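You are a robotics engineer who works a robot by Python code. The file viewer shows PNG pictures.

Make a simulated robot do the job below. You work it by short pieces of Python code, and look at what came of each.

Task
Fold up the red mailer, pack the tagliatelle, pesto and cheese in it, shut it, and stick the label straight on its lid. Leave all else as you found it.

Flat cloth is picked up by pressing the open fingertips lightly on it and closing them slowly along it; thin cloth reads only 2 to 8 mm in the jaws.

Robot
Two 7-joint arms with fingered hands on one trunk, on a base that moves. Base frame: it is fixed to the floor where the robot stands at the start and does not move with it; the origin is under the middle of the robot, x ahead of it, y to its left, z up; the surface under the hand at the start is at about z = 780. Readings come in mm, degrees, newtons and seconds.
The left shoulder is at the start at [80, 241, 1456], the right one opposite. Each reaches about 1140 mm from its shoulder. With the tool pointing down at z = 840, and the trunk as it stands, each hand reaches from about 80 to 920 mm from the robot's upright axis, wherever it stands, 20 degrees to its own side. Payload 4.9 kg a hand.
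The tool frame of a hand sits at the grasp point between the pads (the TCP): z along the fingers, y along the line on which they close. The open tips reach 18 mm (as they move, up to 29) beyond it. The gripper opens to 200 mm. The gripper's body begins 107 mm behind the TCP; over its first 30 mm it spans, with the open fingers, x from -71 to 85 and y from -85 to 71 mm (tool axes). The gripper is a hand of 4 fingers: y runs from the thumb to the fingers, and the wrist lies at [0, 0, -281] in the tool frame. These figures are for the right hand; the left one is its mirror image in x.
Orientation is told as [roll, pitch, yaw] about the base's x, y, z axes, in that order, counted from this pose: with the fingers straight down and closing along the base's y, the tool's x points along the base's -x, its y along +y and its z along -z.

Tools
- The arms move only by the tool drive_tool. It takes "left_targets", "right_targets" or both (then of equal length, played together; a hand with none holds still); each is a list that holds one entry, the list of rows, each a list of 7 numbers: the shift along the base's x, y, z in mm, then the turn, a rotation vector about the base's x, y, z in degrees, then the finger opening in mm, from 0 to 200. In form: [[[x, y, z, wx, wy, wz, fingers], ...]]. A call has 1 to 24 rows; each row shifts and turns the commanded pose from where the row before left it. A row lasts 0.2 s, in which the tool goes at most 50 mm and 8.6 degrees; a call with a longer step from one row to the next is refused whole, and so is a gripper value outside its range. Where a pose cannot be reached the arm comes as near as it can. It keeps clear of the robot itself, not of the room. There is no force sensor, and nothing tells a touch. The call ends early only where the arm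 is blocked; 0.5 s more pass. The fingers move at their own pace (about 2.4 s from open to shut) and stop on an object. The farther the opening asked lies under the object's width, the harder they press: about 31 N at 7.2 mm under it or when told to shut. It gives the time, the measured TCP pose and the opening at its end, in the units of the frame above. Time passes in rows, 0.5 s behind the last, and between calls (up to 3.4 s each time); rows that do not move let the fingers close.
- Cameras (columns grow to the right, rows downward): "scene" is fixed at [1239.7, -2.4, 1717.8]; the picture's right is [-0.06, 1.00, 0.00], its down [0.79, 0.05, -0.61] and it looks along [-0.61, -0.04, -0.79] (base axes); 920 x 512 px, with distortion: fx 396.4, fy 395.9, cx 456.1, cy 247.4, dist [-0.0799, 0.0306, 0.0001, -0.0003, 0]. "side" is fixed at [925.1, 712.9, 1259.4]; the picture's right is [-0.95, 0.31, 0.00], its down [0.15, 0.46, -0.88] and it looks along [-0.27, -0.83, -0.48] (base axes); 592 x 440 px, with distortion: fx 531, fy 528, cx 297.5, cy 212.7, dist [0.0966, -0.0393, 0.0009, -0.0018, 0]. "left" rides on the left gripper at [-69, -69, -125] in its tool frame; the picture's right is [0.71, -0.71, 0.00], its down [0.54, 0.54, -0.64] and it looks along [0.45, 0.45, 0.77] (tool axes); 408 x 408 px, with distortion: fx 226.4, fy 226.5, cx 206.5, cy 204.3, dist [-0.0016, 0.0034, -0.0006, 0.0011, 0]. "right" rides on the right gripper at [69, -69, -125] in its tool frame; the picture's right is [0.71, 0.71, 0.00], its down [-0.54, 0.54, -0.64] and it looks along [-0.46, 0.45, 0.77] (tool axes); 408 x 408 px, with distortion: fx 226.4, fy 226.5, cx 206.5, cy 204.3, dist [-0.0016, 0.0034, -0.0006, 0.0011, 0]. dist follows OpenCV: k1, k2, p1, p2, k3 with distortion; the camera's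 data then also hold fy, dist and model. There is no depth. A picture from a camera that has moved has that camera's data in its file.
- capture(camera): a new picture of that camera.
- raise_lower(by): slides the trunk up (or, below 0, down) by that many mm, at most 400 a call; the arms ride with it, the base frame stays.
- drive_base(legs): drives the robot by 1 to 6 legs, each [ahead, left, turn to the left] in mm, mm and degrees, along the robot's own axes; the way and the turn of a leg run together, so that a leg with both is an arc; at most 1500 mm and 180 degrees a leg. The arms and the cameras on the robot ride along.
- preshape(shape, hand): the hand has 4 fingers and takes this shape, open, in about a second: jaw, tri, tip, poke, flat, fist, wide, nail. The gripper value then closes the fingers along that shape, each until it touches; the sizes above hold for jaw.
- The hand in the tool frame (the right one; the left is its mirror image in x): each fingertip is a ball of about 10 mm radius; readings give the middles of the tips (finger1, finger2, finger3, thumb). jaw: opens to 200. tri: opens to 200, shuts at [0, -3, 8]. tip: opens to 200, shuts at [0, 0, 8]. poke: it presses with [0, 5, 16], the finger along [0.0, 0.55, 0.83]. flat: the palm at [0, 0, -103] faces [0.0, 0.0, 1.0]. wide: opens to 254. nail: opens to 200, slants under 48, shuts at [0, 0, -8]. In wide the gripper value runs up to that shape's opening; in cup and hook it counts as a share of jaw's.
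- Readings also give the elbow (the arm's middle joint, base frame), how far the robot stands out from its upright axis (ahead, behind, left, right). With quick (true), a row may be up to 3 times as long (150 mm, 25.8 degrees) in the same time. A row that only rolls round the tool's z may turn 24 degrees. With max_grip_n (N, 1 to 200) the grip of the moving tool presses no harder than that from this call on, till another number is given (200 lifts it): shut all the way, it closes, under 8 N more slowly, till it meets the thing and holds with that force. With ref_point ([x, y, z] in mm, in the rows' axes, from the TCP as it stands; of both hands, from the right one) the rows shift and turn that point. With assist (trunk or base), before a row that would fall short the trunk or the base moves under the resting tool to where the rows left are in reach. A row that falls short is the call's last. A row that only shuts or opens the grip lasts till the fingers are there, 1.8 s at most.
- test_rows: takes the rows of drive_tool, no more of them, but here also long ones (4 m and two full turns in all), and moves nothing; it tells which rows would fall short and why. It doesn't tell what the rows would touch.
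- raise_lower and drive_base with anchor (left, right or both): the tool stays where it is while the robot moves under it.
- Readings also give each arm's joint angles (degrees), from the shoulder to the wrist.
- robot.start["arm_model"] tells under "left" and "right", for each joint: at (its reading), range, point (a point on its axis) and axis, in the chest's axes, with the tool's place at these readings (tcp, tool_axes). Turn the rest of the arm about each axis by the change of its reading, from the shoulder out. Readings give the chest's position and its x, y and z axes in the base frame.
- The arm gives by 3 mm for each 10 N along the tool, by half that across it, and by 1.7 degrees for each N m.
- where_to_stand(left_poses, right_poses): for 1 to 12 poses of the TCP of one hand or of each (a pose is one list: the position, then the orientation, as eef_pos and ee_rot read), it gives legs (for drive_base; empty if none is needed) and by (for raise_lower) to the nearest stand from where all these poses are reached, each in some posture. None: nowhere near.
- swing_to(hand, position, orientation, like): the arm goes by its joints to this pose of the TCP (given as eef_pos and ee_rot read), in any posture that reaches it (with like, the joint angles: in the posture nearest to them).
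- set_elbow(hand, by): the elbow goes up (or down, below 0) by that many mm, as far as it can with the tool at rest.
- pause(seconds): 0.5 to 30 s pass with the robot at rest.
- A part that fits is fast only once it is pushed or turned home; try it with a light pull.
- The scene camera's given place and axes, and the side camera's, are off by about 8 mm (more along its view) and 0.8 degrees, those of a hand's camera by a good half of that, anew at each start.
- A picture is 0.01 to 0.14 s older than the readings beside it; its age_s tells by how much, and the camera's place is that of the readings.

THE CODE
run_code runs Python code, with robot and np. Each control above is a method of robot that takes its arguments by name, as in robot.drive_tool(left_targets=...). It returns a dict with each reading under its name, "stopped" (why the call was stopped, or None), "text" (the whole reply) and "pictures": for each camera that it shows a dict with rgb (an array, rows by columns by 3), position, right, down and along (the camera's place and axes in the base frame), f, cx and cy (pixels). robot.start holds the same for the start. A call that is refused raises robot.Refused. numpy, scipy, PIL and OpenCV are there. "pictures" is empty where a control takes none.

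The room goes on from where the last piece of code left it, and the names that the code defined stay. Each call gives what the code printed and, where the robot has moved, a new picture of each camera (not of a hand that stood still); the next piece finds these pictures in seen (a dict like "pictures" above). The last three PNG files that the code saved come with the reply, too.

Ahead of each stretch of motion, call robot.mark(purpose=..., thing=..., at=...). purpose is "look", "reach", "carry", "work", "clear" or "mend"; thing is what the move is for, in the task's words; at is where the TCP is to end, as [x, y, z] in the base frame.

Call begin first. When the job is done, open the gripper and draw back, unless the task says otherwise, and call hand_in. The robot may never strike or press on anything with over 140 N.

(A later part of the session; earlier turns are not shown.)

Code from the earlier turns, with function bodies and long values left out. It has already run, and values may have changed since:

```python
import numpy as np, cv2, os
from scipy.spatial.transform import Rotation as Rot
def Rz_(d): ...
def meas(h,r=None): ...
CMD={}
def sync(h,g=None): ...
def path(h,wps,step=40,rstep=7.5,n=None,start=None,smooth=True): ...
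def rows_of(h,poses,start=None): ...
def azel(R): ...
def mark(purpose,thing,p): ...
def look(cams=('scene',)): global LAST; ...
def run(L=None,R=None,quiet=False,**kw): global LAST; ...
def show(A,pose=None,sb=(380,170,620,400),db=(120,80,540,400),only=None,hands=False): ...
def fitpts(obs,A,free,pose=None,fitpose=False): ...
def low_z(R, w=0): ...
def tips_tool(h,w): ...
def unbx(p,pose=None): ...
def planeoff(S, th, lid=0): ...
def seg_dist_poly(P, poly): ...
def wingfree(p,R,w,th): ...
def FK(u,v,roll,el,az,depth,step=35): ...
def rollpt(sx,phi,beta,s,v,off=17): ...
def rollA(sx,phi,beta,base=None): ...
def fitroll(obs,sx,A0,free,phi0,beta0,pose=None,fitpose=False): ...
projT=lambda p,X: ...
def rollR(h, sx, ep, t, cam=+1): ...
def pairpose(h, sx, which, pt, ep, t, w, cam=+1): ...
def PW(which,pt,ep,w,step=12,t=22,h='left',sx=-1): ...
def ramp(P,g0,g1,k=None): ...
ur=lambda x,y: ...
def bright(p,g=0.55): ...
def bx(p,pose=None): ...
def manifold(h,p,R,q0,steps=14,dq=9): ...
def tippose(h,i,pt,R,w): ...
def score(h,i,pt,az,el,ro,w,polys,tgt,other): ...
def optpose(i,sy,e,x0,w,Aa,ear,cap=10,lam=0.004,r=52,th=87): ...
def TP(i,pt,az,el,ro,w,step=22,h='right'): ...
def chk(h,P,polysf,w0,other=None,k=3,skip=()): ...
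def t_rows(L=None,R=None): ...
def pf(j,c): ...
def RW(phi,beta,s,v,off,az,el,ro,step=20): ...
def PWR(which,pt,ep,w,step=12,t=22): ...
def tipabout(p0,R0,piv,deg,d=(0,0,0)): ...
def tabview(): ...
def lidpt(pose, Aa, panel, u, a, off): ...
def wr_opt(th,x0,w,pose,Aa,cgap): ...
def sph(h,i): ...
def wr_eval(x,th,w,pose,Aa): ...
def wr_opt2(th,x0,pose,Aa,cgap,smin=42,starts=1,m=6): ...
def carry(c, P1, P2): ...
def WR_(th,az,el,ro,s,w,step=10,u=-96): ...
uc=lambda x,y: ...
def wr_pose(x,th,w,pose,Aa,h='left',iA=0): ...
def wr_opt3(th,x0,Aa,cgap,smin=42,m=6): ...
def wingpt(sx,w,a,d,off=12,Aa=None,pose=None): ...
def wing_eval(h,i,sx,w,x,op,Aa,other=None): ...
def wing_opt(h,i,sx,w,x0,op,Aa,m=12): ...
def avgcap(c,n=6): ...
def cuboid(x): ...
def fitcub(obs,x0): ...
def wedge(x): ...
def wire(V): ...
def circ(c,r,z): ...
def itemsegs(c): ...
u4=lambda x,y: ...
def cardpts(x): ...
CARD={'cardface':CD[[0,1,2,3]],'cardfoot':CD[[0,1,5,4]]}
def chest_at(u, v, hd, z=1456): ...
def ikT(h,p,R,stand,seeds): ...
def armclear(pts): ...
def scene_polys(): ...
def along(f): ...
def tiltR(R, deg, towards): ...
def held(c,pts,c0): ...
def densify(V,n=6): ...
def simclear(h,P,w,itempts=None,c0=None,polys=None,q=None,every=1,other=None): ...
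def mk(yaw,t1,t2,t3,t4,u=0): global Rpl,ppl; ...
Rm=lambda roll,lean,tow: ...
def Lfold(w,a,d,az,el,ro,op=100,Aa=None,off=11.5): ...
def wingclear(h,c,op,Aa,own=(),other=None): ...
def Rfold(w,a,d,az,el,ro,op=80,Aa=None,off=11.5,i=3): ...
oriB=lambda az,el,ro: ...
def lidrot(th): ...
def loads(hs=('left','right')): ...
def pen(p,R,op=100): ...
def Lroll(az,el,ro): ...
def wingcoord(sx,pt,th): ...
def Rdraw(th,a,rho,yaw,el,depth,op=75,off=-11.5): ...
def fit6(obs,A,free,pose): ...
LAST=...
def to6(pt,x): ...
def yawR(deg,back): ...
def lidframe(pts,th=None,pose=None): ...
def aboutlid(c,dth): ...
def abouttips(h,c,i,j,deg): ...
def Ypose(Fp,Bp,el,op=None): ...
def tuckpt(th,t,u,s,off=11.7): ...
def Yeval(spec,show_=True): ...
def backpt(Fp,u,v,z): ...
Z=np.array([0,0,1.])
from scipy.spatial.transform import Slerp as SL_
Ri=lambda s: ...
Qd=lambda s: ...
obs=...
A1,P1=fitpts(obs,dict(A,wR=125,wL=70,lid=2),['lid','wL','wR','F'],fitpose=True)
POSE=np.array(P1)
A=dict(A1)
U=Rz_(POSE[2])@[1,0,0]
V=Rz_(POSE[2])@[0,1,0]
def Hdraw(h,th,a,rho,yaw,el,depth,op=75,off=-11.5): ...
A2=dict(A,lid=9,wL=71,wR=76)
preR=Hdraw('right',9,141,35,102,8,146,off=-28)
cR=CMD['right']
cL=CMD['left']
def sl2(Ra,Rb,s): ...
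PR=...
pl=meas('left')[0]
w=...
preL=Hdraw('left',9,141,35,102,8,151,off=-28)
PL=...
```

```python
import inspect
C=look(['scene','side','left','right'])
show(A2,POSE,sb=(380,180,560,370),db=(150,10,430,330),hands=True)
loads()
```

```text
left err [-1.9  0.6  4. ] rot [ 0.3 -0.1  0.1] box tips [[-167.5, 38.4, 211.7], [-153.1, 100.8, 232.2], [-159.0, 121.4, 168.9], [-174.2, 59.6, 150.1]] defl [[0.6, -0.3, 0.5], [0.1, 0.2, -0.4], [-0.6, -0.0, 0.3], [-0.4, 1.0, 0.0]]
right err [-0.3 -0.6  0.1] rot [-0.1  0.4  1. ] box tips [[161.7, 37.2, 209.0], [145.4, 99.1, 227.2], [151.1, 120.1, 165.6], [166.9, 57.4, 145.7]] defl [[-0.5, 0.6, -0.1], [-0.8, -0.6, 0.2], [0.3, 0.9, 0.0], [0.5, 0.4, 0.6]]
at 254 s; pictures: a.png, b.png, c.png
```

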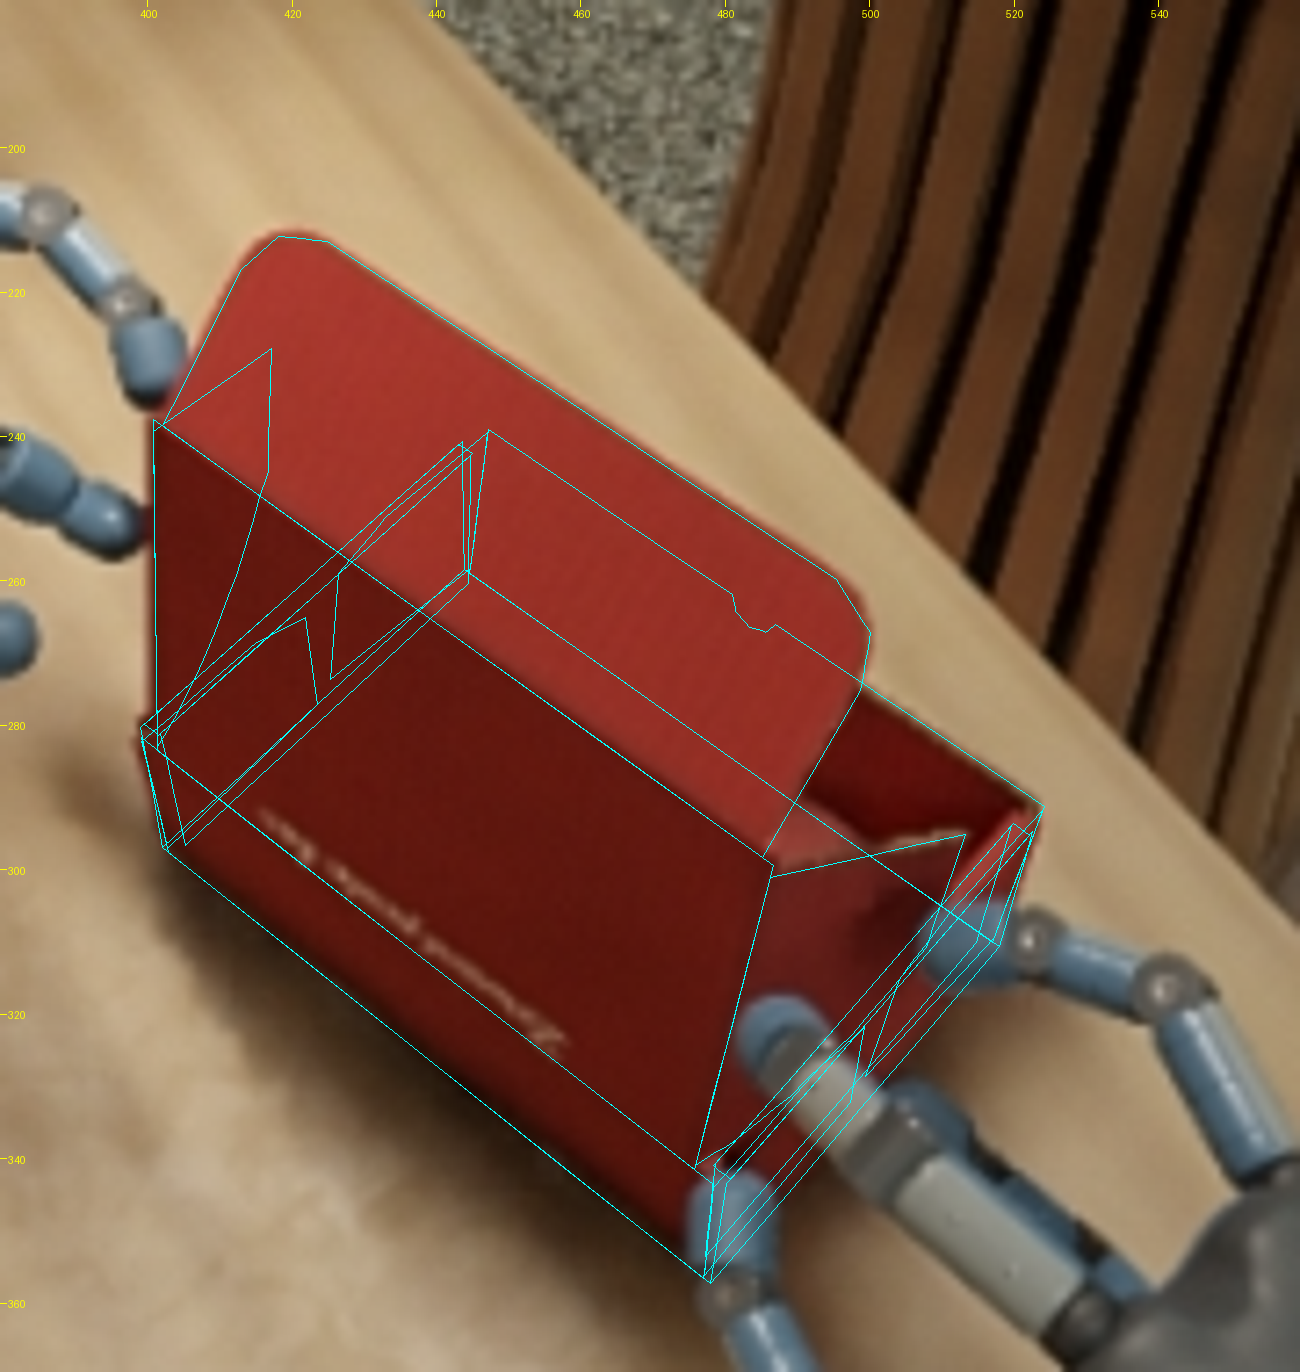

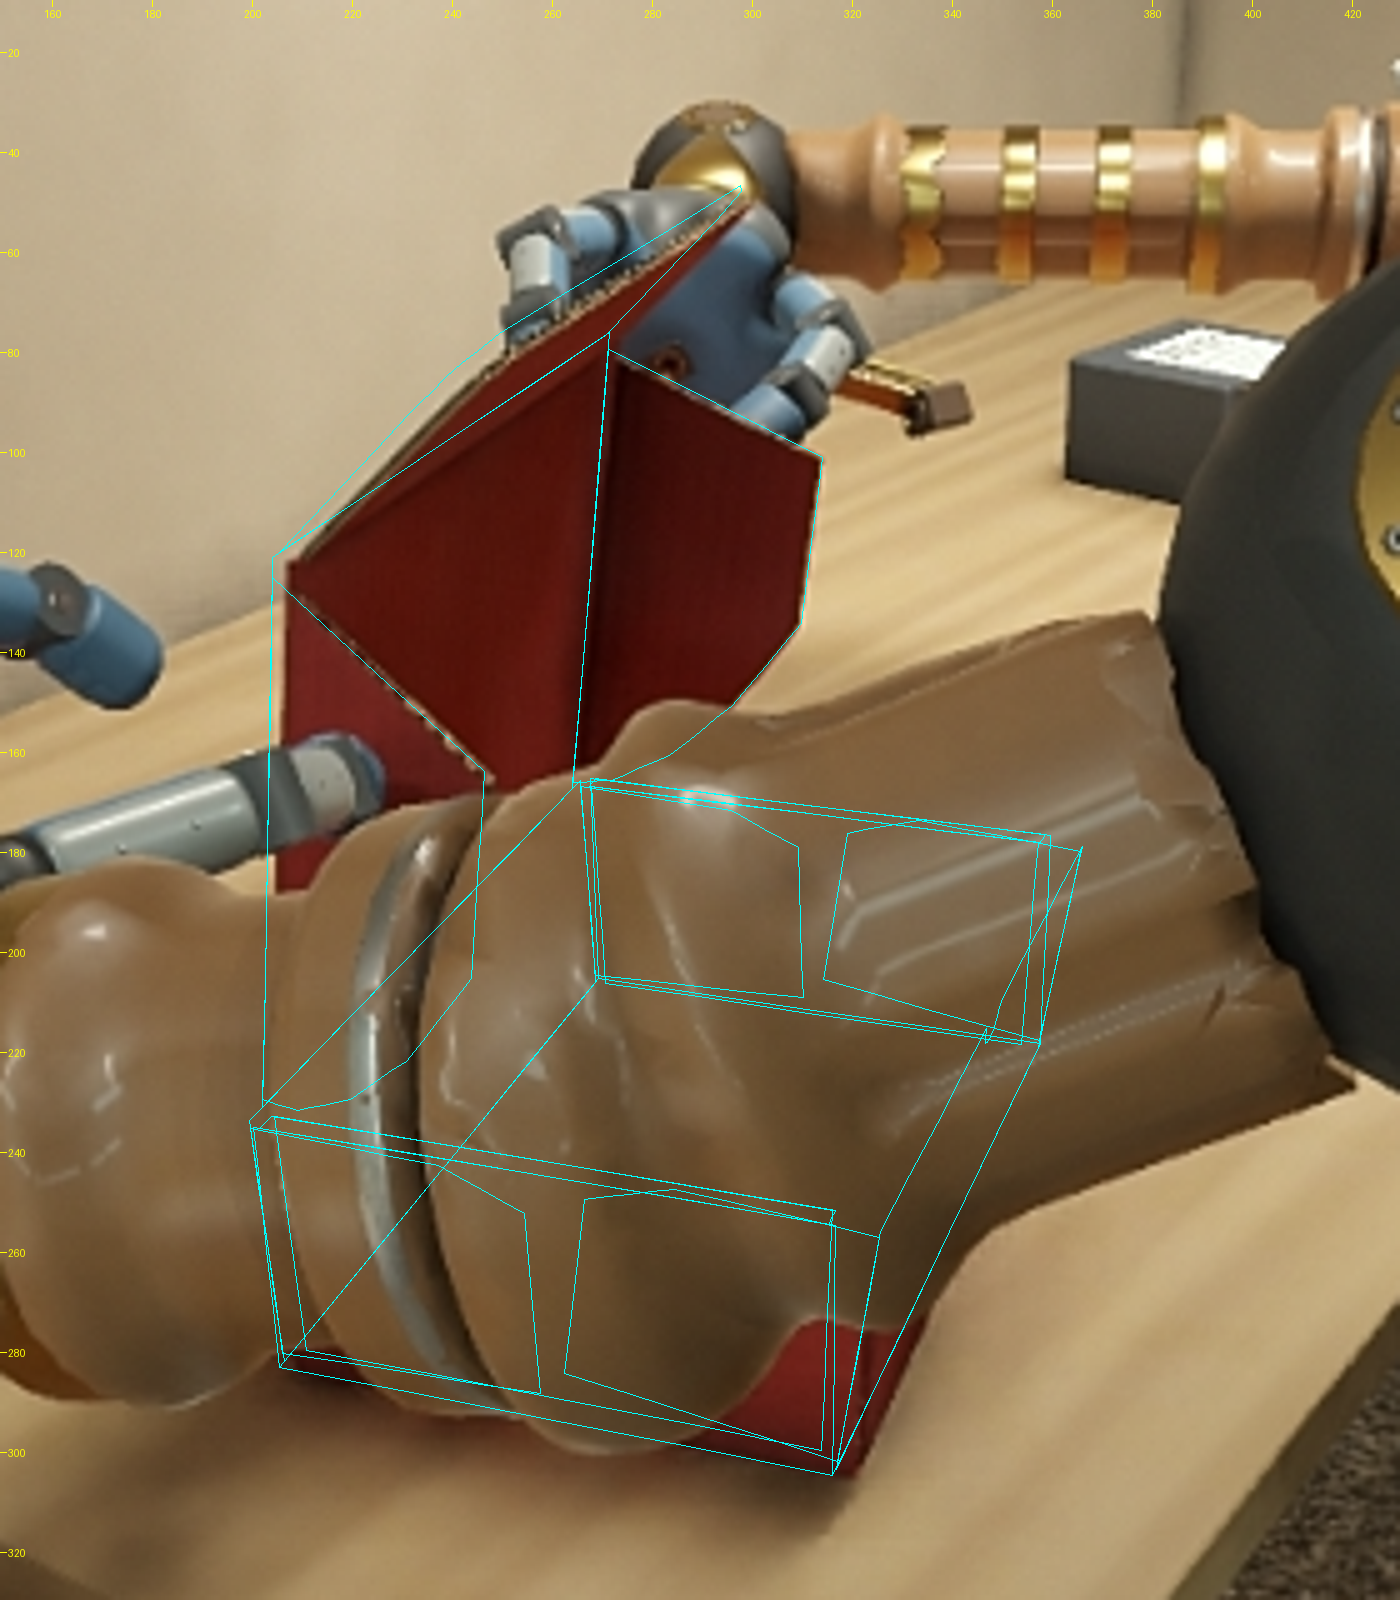

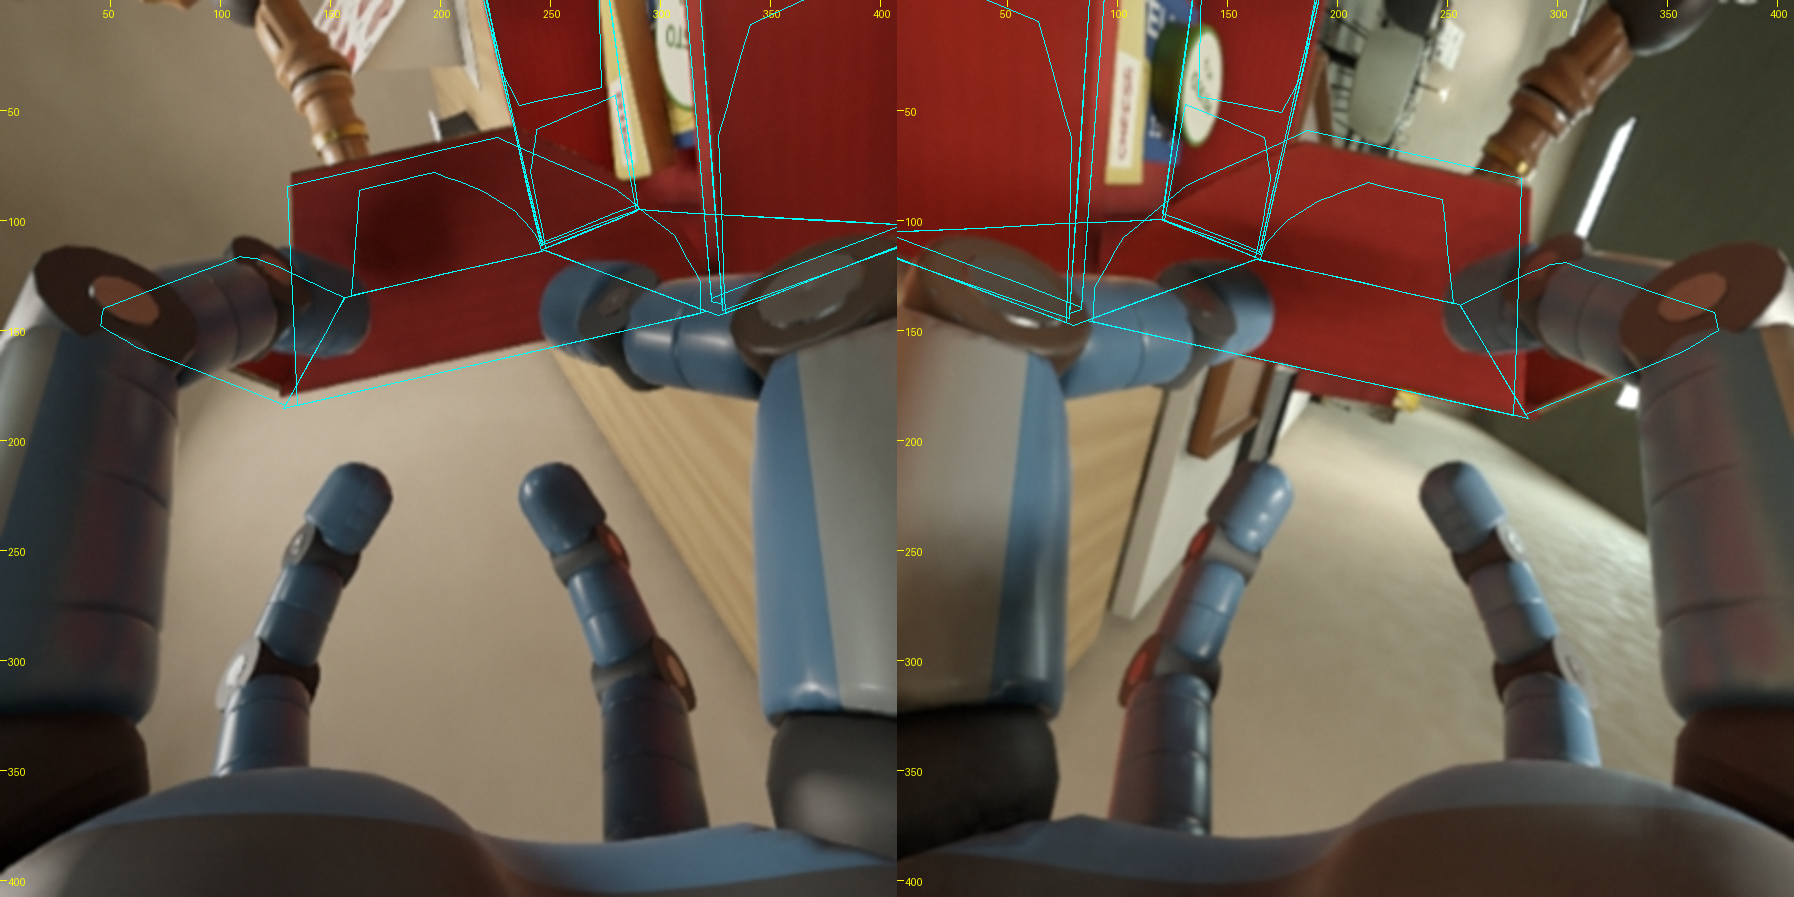

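```python
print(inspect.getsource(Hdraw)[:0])
obs=[('side','lid',(-121,169.5+168),(207.4,122.2)),('side','lid',(121,169.5+168),(271.6,77.5)),('side','wL',(-196,169.5+135),(248.8,165.6)),('side','wR',(196,169.5+135),(314.4,101.6)),('side','wR',(196,169.5+75),(310,134.5)),
('scene','lid',(-121,169.5+168),(486.3,299.6)),('scene','lid',(121,169.5+168),(400.6,238)),('scene','wL',(-196,169.5+135),(513.3,295)),
('left','wL',(-196,169.5+135),(132,78.5)),('left','wL',(-196,169.5+75),(230,57)),('left','lid',(-121,169.5+168),(127,180)),
('right','wR',(196,169.5+135),(288,84)),('right','lid',(121,169.5+168),(287,188))]
A3,P3=fitpts(obs,A2,['lid','wL','wR'],POSE,True)
```

```text
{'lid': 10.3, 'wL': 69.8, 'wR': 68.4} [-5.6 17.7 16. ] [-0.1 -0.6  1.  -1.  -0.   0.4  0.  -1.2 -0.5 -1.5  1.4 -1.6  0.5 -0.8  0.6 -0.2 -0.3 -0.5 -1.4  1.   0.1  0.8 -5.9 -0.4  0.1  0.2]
at 254 s; pictures: none, as the robot has not moved
```

```python
POSE=np.array([-5.9,17.2,16.0]); U=Rz_(POSE[2])@np.array([1.,0,0]); V=Rz_(POSE[2])@np.array([0,1.,0])
A=dict(A2,lid=10,wL=71,wR=73)
def evalH(h,spec,op=75):
    s=1 if h=='right' else -1; out=[]
    for th,a,rho,yaw,el,dep,off in spec:
        c=Hdraw(h,th,a,rho,yaw,el,dep,op,off); out.append(c)
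        tp=tips_tool(h,op)@c[1].T+c[0]
        wc=wingcoord(s,tp[0],th); wl=wingcoord(s,tp[3],th)
        Aa=dict(A,lid=th,wL=max(wc[2],71),wR=max(wc[2],71))
        print(th,'UF',wc.tolist(),'LF',wl.tolist(),unbx(tp).round().astype(int).tolist(),wingclear(h,c,op,Aa))
    return out
spec=[(10,141,35,102,8,107,-19),(12,141,35,102,8,107,-11.5),(18,141,35,102,8,107,-11.5),(24,141,35,102,8,107,-11.5),(30,141,35,102,8,107,-11.5),(36,141,34,101,9,107,-11.5),(42,141,32,100,10,107,-11.5),(48,141,31,103,15,107,-11.5),(54,141,30,106,21,107,-11.5),(56,141,30,107,23,107,-11.5)]
o=evalH('right',spec)
```

```text
10 UF [129.4, 43.9, 103.0] LF [63.9, 30.9, 96.5] [[122, 26, 206], [107, 88, 227], [114, 110, 164], [129, 48, 143]] [('wR0', 0), ('wR3', 3), ('lid1', 7), ('wR1', 12), ('tuck1', 20), ('lid2', 21)]
12 UF [129.4, 51.6, 101.1] LF [63.9, 38.7, 95.2] [[122, 14, 203], [107, 76, 225], [114, 100, 163], [129, 39, 141]] [('wR0', 0), ('lid1', 0), ('wR3', 4), ('wR1', 6), ('lid2', 13), ('wR2', 14)]
18 UF [129.4, 51.6, 101.1] LF [63.9, 38.7, 95.2] [[122, 2, 194], [107, 61, 223], [114, 92, 164], [129, 33, 135]] [('wR0', 0), ('lid1', 0), ('wR3', 4), ('wR1', 6), ('lid2', 13), ('wR2', 14)]
24 UF [129.4, 51.6, 101.1] LF [63.9, 38.7, 95.2] [[122, -9, 185], [107, 47, 219], [114, 84, 164], [129, 28, 129]] [('wR0', 0), ('lid1', 0), ('wR3', 4), ('wR1', 6), ('lid2', 13), ('wR2', 14)]
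30 UF [129.4, 51.6, 101.1] LF [63.9, 38.7, 95.2] [[122, -19, 174], [107, 33, 214], [114, 75, 163], [129, 24, 122]] [('wR0', 0), ('lid1', 0), ('wR3', 4), ('wR1', 6), ('lid2', 13), ('wR2', 14)]
36 UF [128.3, 51.6, 102.0] LF [63.2, 37.4, 94.9] [[122, -27, 161], [107, 20, 208], [115, 68, 162], [129, 22, 115]] [('lid1', 0), ('wR0', 0), ('wR3', 4), ('wR1', 6), ('tuck1', 14), ('lid2', 14)]
42 UF [126.1, 51.2, 102.7] LF [61.7, 34.8, 94.8] [[121, -32, 147], [107, 7, 200], [116, 61, 161], [130, 22, 109]] [('wR0', 0), ('lid1', 0), ('wR3', 5), ('wR1', 6), ('R3', 10), ('bR3', 10)]
48 UF [125.3, 50.0, 97.6] LF [62.3, 34.1, 79.5] [[126, -37, 135], [107, -5, 191], [120, 54, 161], [139, 22, 105]] [('wR0', 0), ('lid1', 0), ('wR1', 6), ('wR3', 10), ('R3', 10), ('bR3', 10)]
54 UF [124.8, 48.8, 91.9] LF [64.2, 36.0, 61.2] [[131, -40, 123], [107, -15, 180], [125, 47, 161], [148, 22, 103]] [('lid1', 0), ('wR0', 0), ('wR1', 6), ('tuck1', 11), ('R3', 14), ('bR3', 14)]
56 UF [125.0, 48.6, 90.0] LF [65.3, 37.5, 55.7] [[132, -41, 119], [107, -18, 177], [126, 44, 161], [152, 22, 103]] [('wR0', 0), ('lid1', 0), ('wR1', 7), ('tuck1', 11), ('bR3', 15), ('R3', 15)]
at 254 s; pictures: none, as the robot has not moved
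```

```python
sync('left',75); sync('right',75)
PP={}
for h in('left','right'):
    PP[h]=[Hdraw(h,10,141,35,102,8,d,off=o) for d,o in[(141,-27),(131,-26),(122,-24),(114,-22),(109,-20),(107,-19)]]
    print(h,[round(np.linalg.norm(PP[h][0][0]-CMD[h][0]),1)])
mark('work','red mailer: lid wings',PP['right'][-1][0])
run(PP['left'],PP['right'])
C=look(['scene','side','left','right'])
show(dict(A,wL=103,wR=103),POSE,sb=(380,180,560,370),db=(150,10,430,330),hands=True)
loads()
```

```text
left [np.float64(13.5)]
right [np.float64(4.5)]
left pos [-145.5   48.7  184.4] err [ 0.4 -0.9 -1.9] roterr [ 0.2  0.1 -0.1] azelroll [ 84.9   9.7 -26.8] w 75.1 q [53.8, 41.1, -80.0, 66.8, 120.3, -94.8, -75.4] elbow [-310. -366.  344.]
   tips [[-130.4, 7.4, 203.3], [-132.9, 71.5, 225.0], [-144.7, 90.8, 162.2], [-142.7, 27.5, 142.3]]
right pos [ 94.3 118.5 187.4] err [-1.4 -0.3  1.1] roterr [ 0.1 -0.1  0.1] azelroll [-116.9    9.7   27. ] w 73.8 q [-96.5, -22.5, 92.5, 90.8, 102.7, -87.2, -60.9] elbow [ 536. -130.  262.]
   tips [[102.9, 76.2, 207.6], [70.9, 131.3, 226.8], [71.2, 154.4, 165.7], [103.0, 98.4, 144.8]]
t 255.7 stopped None chest z 1455.1 {"left joints allow a turn about the tool's z of": [100.0, -270.0], "right joints allow a turn about the tool's z of": [250.0, -110.0]}
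left err [ 0.4 -0.9 -1.9] rot [ 0.2  0.1 -0.1] box tips [[-122.4, 24.9, 203.3], [-107.1, 87.2, 225.0], [-113.1, 109.0, 162.2], [-128.6, 47.6, 142.3]] defl [[0.4, -0.8, 0.0], [0.1, 0.2, -0.4], [-0.6, 0.0, 0.3], [-0.4, 1.0, -0.0]]
right err [-1.4 -0.3  1.1] rot [ 0.1 -0.1  0.1] box tips [[120.9, 26.8, 207.6], [105.3, 88.5, 226.8], [111.9, 110.6, 165.7], [127.0, 48.1, 144.8]] defl [[-0.5, 0.6, -0.1], [-0.8, -0.6, 0.2], [0.3, 0.9, -0.0], [0.5, 0.4, 0.6]]
at 256 s; pictures: scene, right, left, side, a.png, b.png, c.png
```

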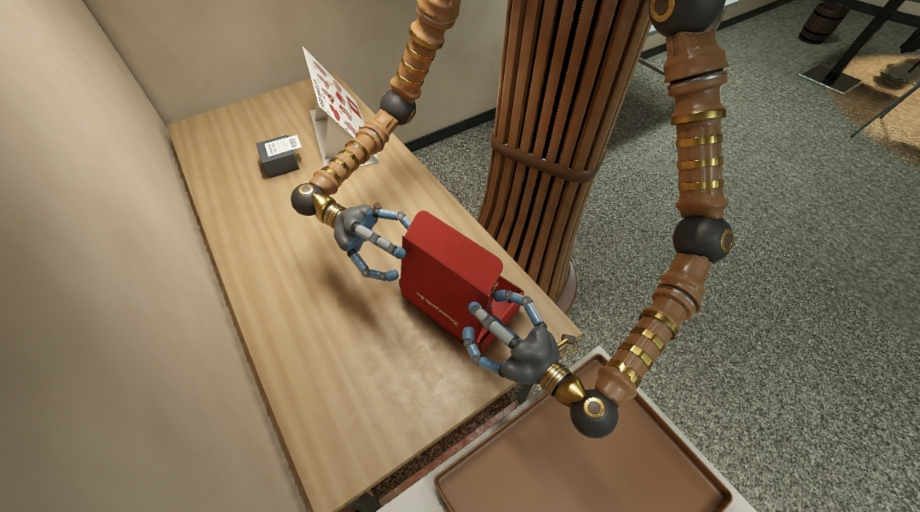

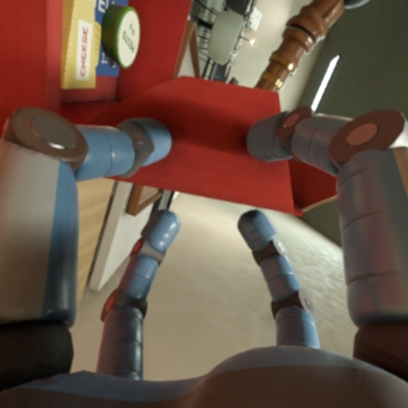

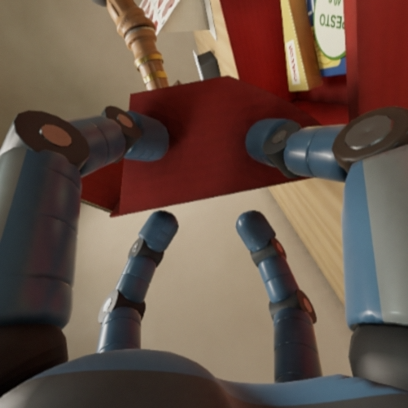

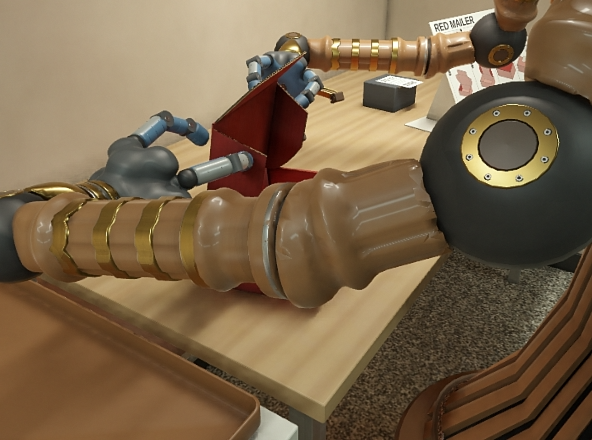

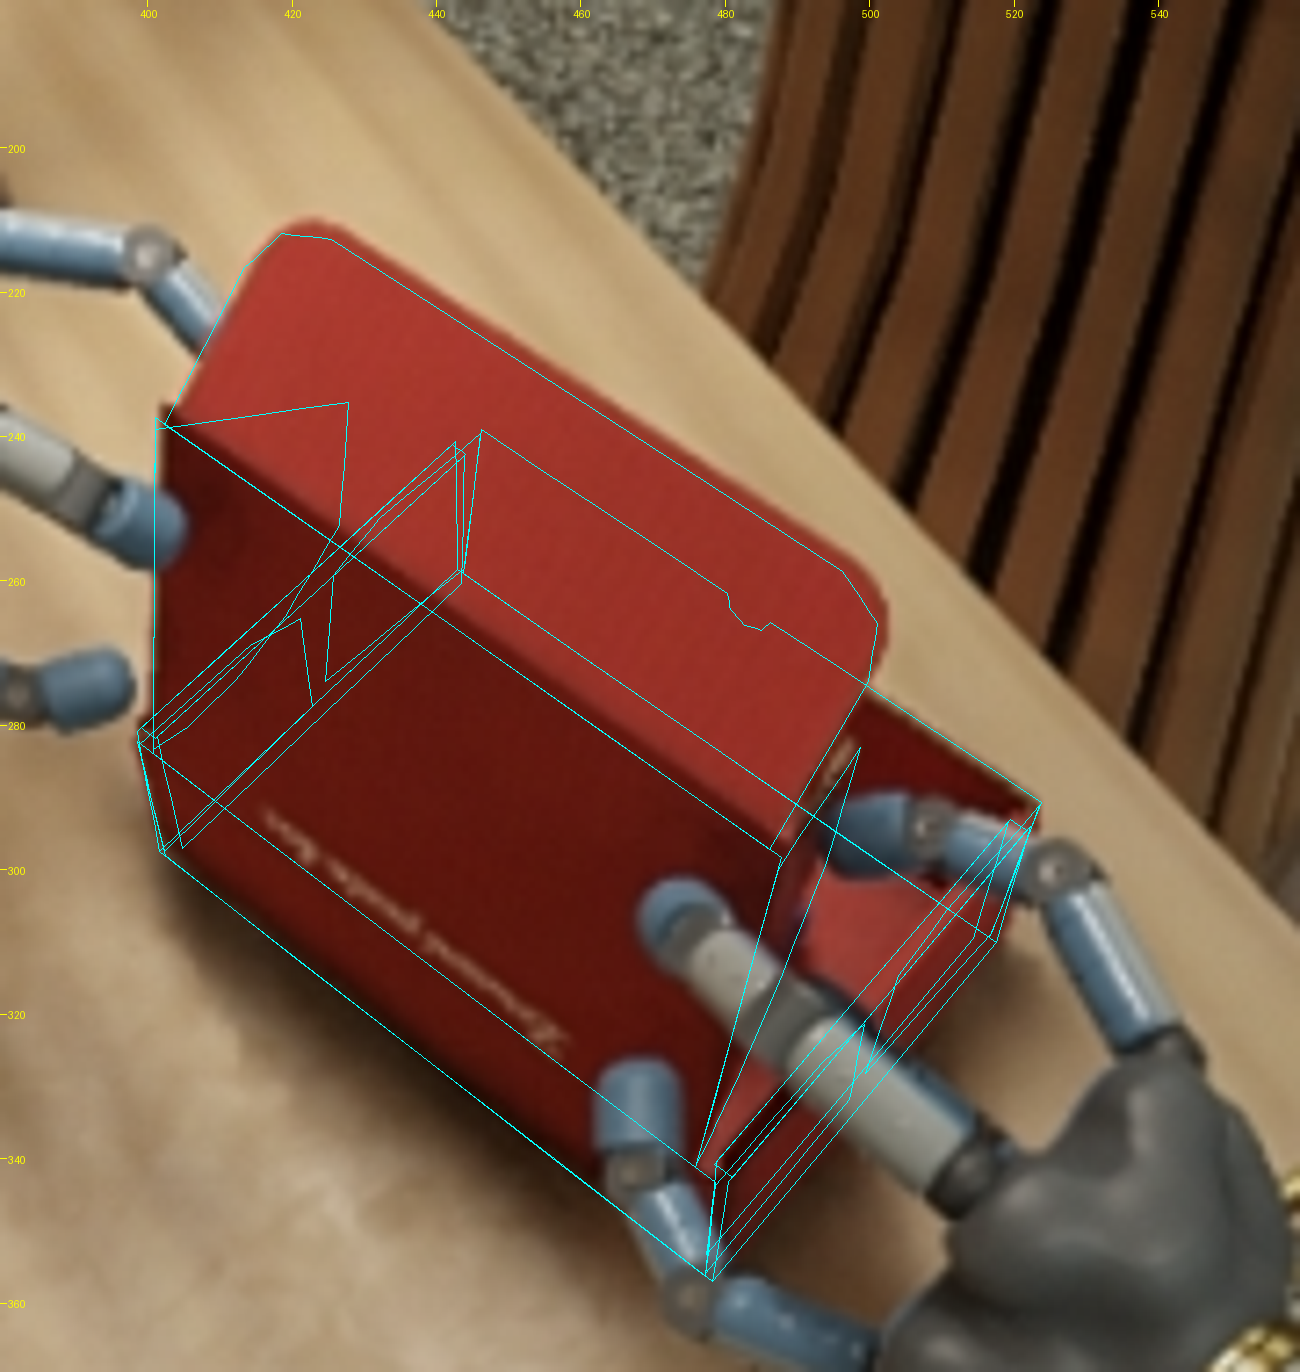

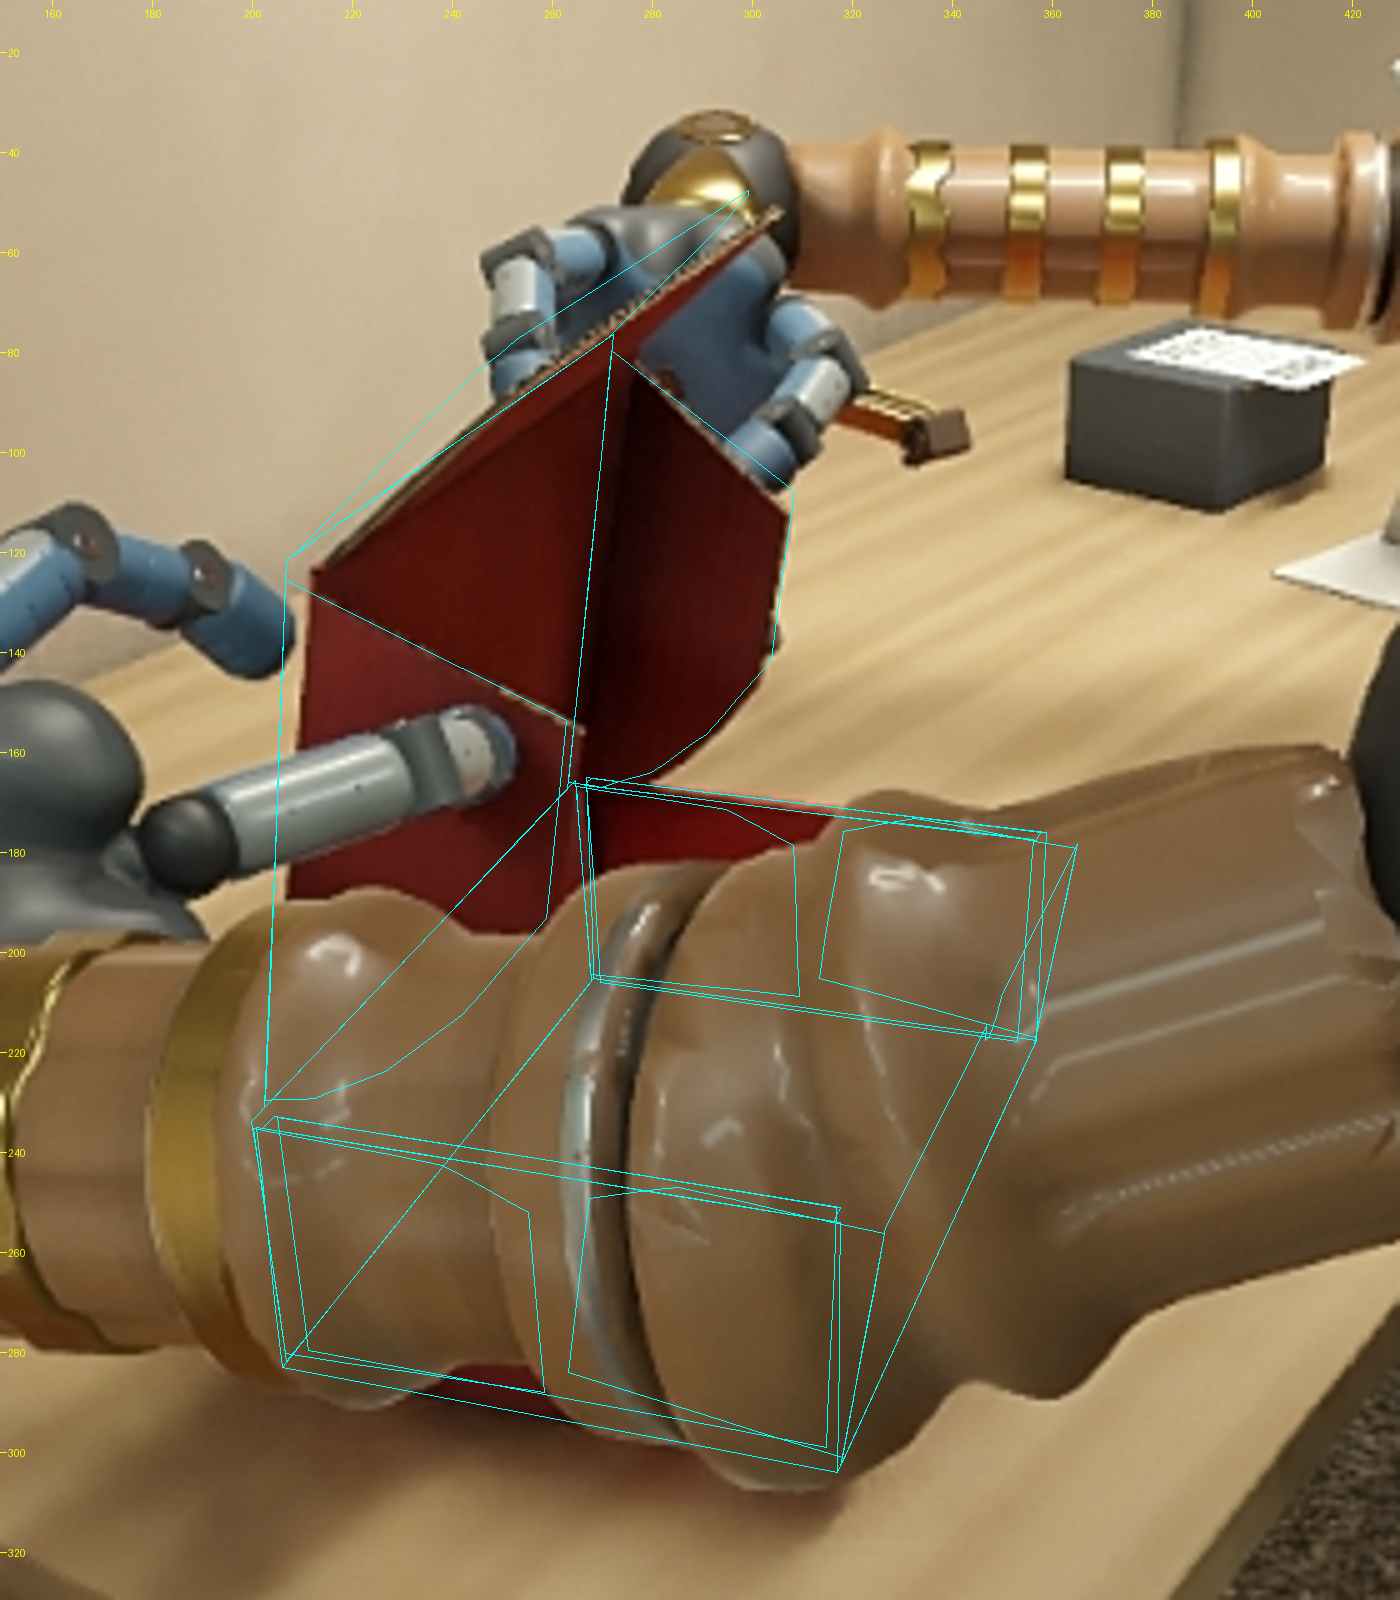

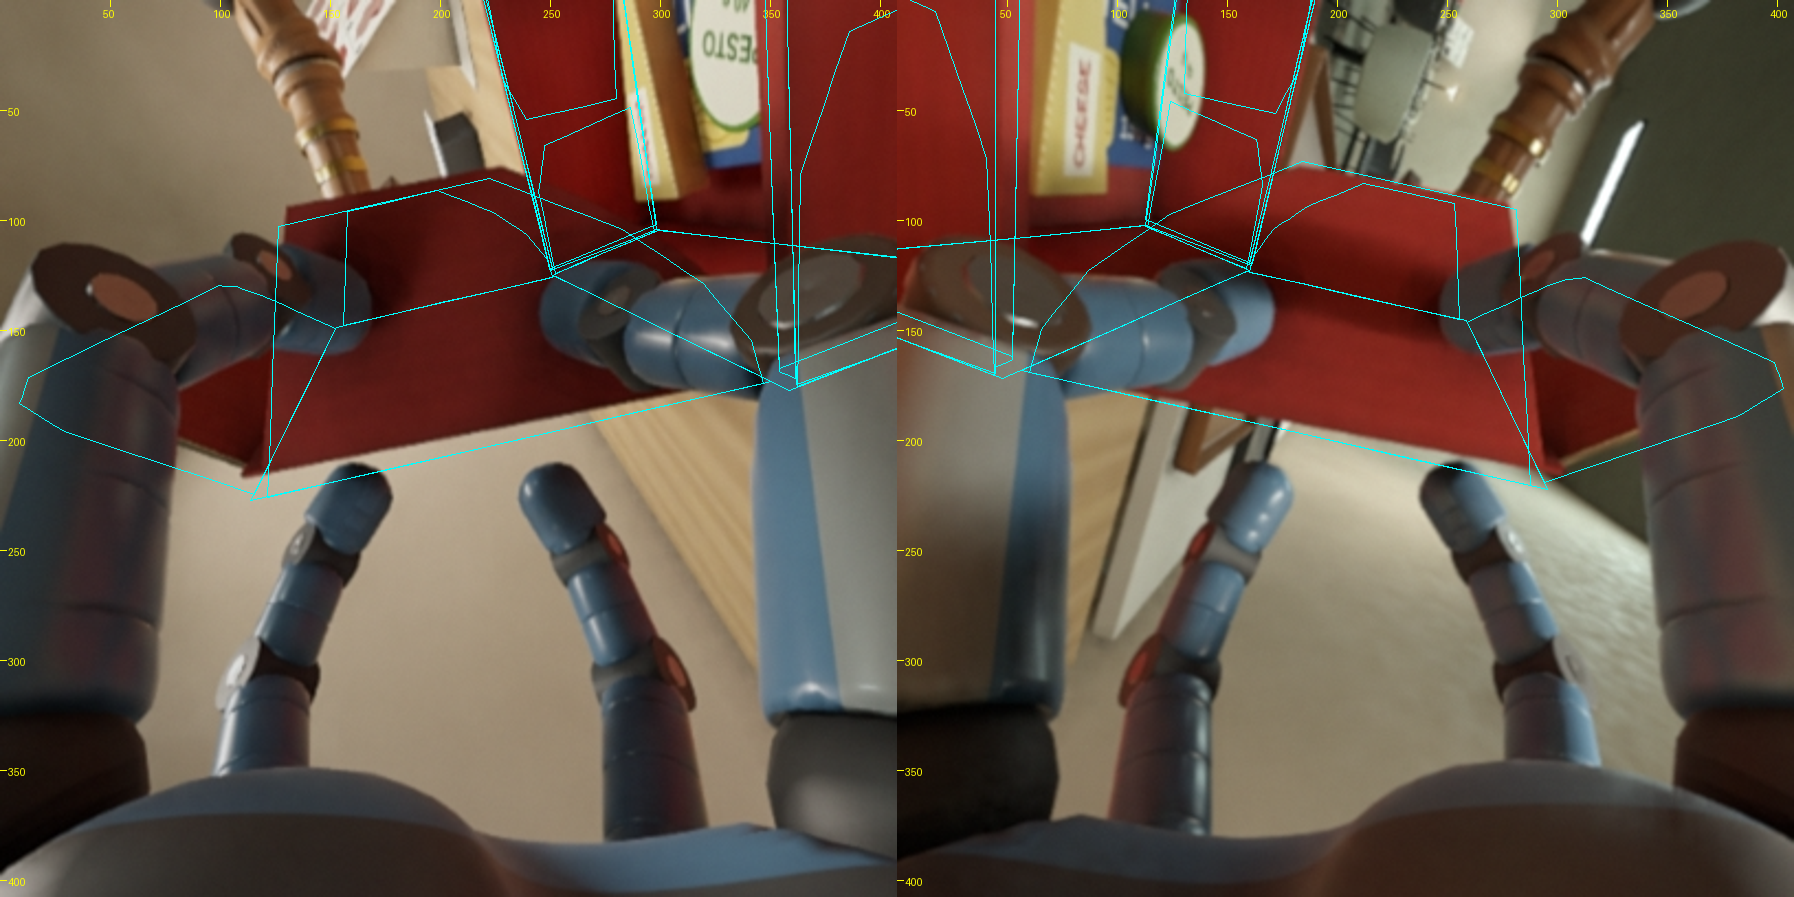

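```python
spec=[(13,141,35,102,8,107,-11.5),(18,141,35,102,8,107,-11.5),(24,141,35,102,8,107,-11.5),(30,141,35,102,8,107,-11.5),(35,141,34,101,9,107,-11.5),(40,141,33,100.5,10,107,-11.5),(44,141,32,101,11.5,107,-11.5),(48,141,31,102.5,14.5,107,-11.5)]
PD={h:[Hdraw(h,th,a,rho,yaw,el,dep,75,off) for th,a,rho,yaw,el,dep,off in spec] for h in('left','right')}
for h in PD: print(h, simclear(h,PD[h],75))
r=robot.test_rows(left_targets=[rows_of('left',PD['left'])],right_targets=[rows_of('right',PD['right'])]); print(r['text'][:600])
```

```text
(L=None, R=None)
0 [-142, 37, 184] [('wL', -12), ('lid', -7)] item  arm (197, 'wL') [56, 40, -81, 69, 119, -94, -77] 0 [-307, -376, 338]
1 [-140, 29, 181] [('lid', -11), ('wL', -11)] item  arm (197, 'wL') [58, 39, -81, 71, 117, -94, -81] 0 [-303, -391, 331]
2 [-137, 20, 176] [('wL', -11), ('lid', -6)] item  arm (196, 'wL') [62, 37, -82, 74, 115, -93, -86] 0 [-296, -407, 323]
3 [-135, 11, 170] [('lid', -11), ('wL', -8)] item  arm (194, 'wL') [65, 36, -83, 77, 113, -93, -91] 0 [-288, -422, 315]
4 [-133, 4, 165] [('wL', -11), ('lid', -9)] item  arm (193, 'wL') [69, 33, -84, 80, 110, -92, -95] 0 [-275, -440, 304]
5 [-132, -2, 159] [('wL', -11), ('lid', -4)] item  arm (192, 'wL') [73, 31, -85, 82, 107, -91, -100] 0 [-262, -454, 295]
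6 [-132, -6, 154] [('wL', -11), ('lid', 1)] item  arm (193, 'wL') [76, 30, -87, 84, 104, -90, -104] 0 [-253, -465, 289]
7 [-133, -10, 150] [('wL', -11), ('lid', 6)] item  arm (192, 'wL') [80, 29, -88, 88, 100, -89, -107] 0 [-241, -480, 283]
left [  80.02   28.55  -88.48   88.3    99.61  -89.37 -107.49]
0 [99, 107, 184] [('wR', -11), ('lid', -7)] item  arm (141, 'cardface') [-93, -21, 91, 92, 101, -88, -64] 0 [532, -142, 258]
1 [102, 98, 181] [('lid', -11), ('wR', -11)] item  arm (148, 'cardface') [-88, -19, 88, 94, 98, -89, -68] 0 [528, -158, 253]
2 [104, 89, 176] [('wR', -11), ('lid', -6)] item  arm (152, 'cardface') [-82, -18, 82, 96, 96, -88, -73] 0 [528, -175, 249]
3 [107, 80, 170] [('lid', -11), ('wR', -8)] item  arm (153, 'cardface') [-76, -18, 76, 98, 95, -87, -79] 0 [533, -190, 248]
4 [109, 74, 165] [('wR', -11), ('lid', -9)] item  arm (154, 'cardface') [-68, -19, 69, 100, 94, -84, -85] 0 [541, -207, 248]
5 [111, 68, 159] [('wR', -11), ('lid', -4)] item  arm (153, 'cardface') [-63, -20, 63, 102, 93, -81, -91] 0 [551, -220, 250]
6 [113, 64, 154] [('wR', -11), ('lid', 1)] item  arm (152, 'cardface') [-61, -22, 60, 104, 92, -79, -95] 0 [561, -229, 252]
7 [117, 61, 150] [('wR', -11), ('lid', 6)] item  arm (153, 'cardface') [-58, -24, 56, 107, 89, -75, -98] 0 [574, -238, 257]
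right [-58.07 -23.86  56.36 107.18  89.15 -75.2  -98.18]
every row is in reach
left fingertips at the last pose, as now bent (base frame): [[758.0, 114.0, 910.0], [773.0, 81.0, 967.0], [828.0, 57.0, 937.0], [812.0, 90.0, 882.0]]
right fingertips at the last pose, as now bent (base frame): [[614.0, -90.0, 916.0], [650.0, -94.0, 972.0], [691.0, -138.0, 942.0], [654.0, -134.0, 887.0]]
at 256 s; pictures: scene, side
```

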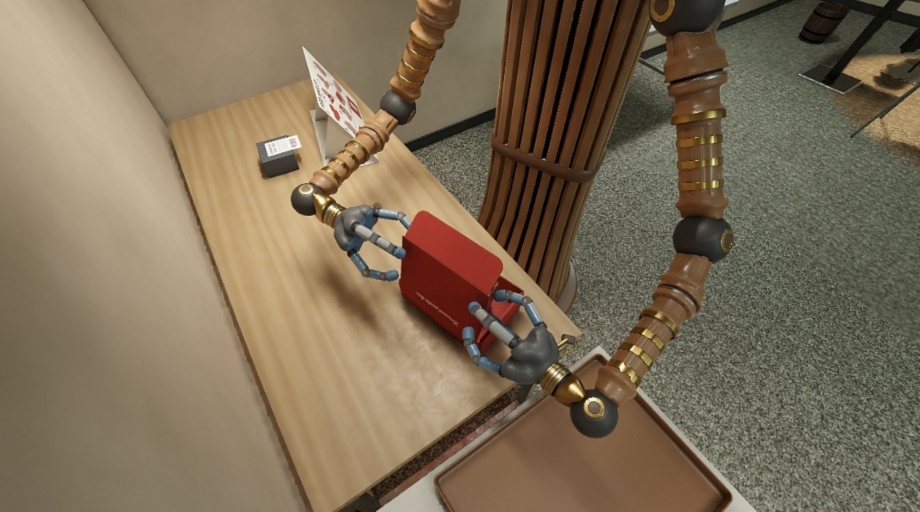

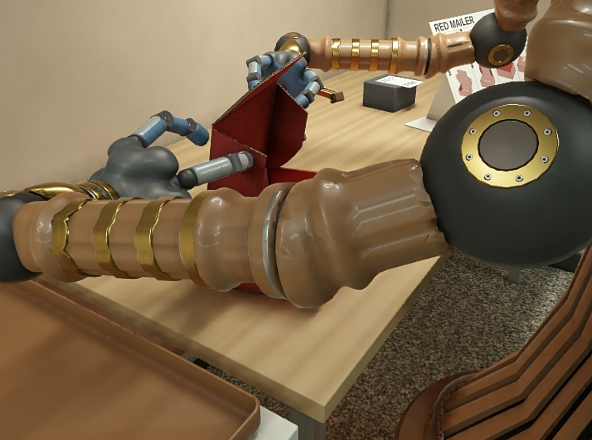

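```python
mark('work','red mailer: lid',PD['right'][-1][0])
run(PD['left'],PD['right'])
C=look(['scene','side','left','right'])
show(dict(A,lid=48,wL=99,wR=99),POSE,sb=(380,180,560,370),db=(150,60,430,330),hands=True)
loads()
```

```text
left pos [-133.3  -13.3  145.9] err [-0.3 -2.9 -4.4] roterr [-0.2 -0.1  0.2] azelroll [71.7 18.9 16.7] w 75.2 q [81.8, 28.9, -90.3, 88.8, 99.9, -88.9, -107.8] elbow [-241. -484.  284.]
   tips [[-115.7, -55.1, 130.2], [-106.9, -20.7, 187.1], [-135.8, 33.1, 156.0], [-144.0, -3.2, 101.1]]
right pos [114.9  63.8 152. ] err [-1.6  2.6  1.7] roterr [ 0.3 -0.3  0. ] azelroll [-103.9   19.3  -17.2] w 74.0 q [-59.8, -25.1, 56.6, 107.8, 89.8, -73.6, -97.9] elbow [ 583. -231.  263.]
   tips [[122.9, 17.9, 136.0], [96.1, 45.6, 191.8], [92.1, 104.3, 163.3], [118.3, 78.4, 106.5]]
t 257.9 stopped None chest z 1455.8 {"left joints allow a turn about the tool's z of": [60.0, -310.0], "right joints allow a turn about the tool's z of": [270.0, -70.0]}
left err [-0.3 -2.9 -4.4] rot [-0.2 -0.1  0.2] box tips [[-125.5, -39.2, 130.2], [-107.5, -8.6, 187.1], [-120.5, 51.1, 156.0], [-138.3, 18.5, 101.1]] defl [[0.3, -0.1, 0.5], [-1.3, 1.3, 0.2], [-0.6, 0.0, 0.3], [-0.4, 1.0, 0.0]]
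right err [-1.6  2.6  1.7] rot [ 0.3 -0.3  0. ] box tips [[124.0, -34.8, 136.0], [105.9, -0.8, 191.8], [118.2, 56.7, 163.3], [136.3, 24.6, 106.5]] defl [[1.0, 0.3, 0.4], [-0.8, -0.6, 0.2], [0.3, 0.9, -0.0], [0.5, 0.4, 0.6]]
at 258 s; pictures: scene, right, left, side, a.png, b.png, c.png
```

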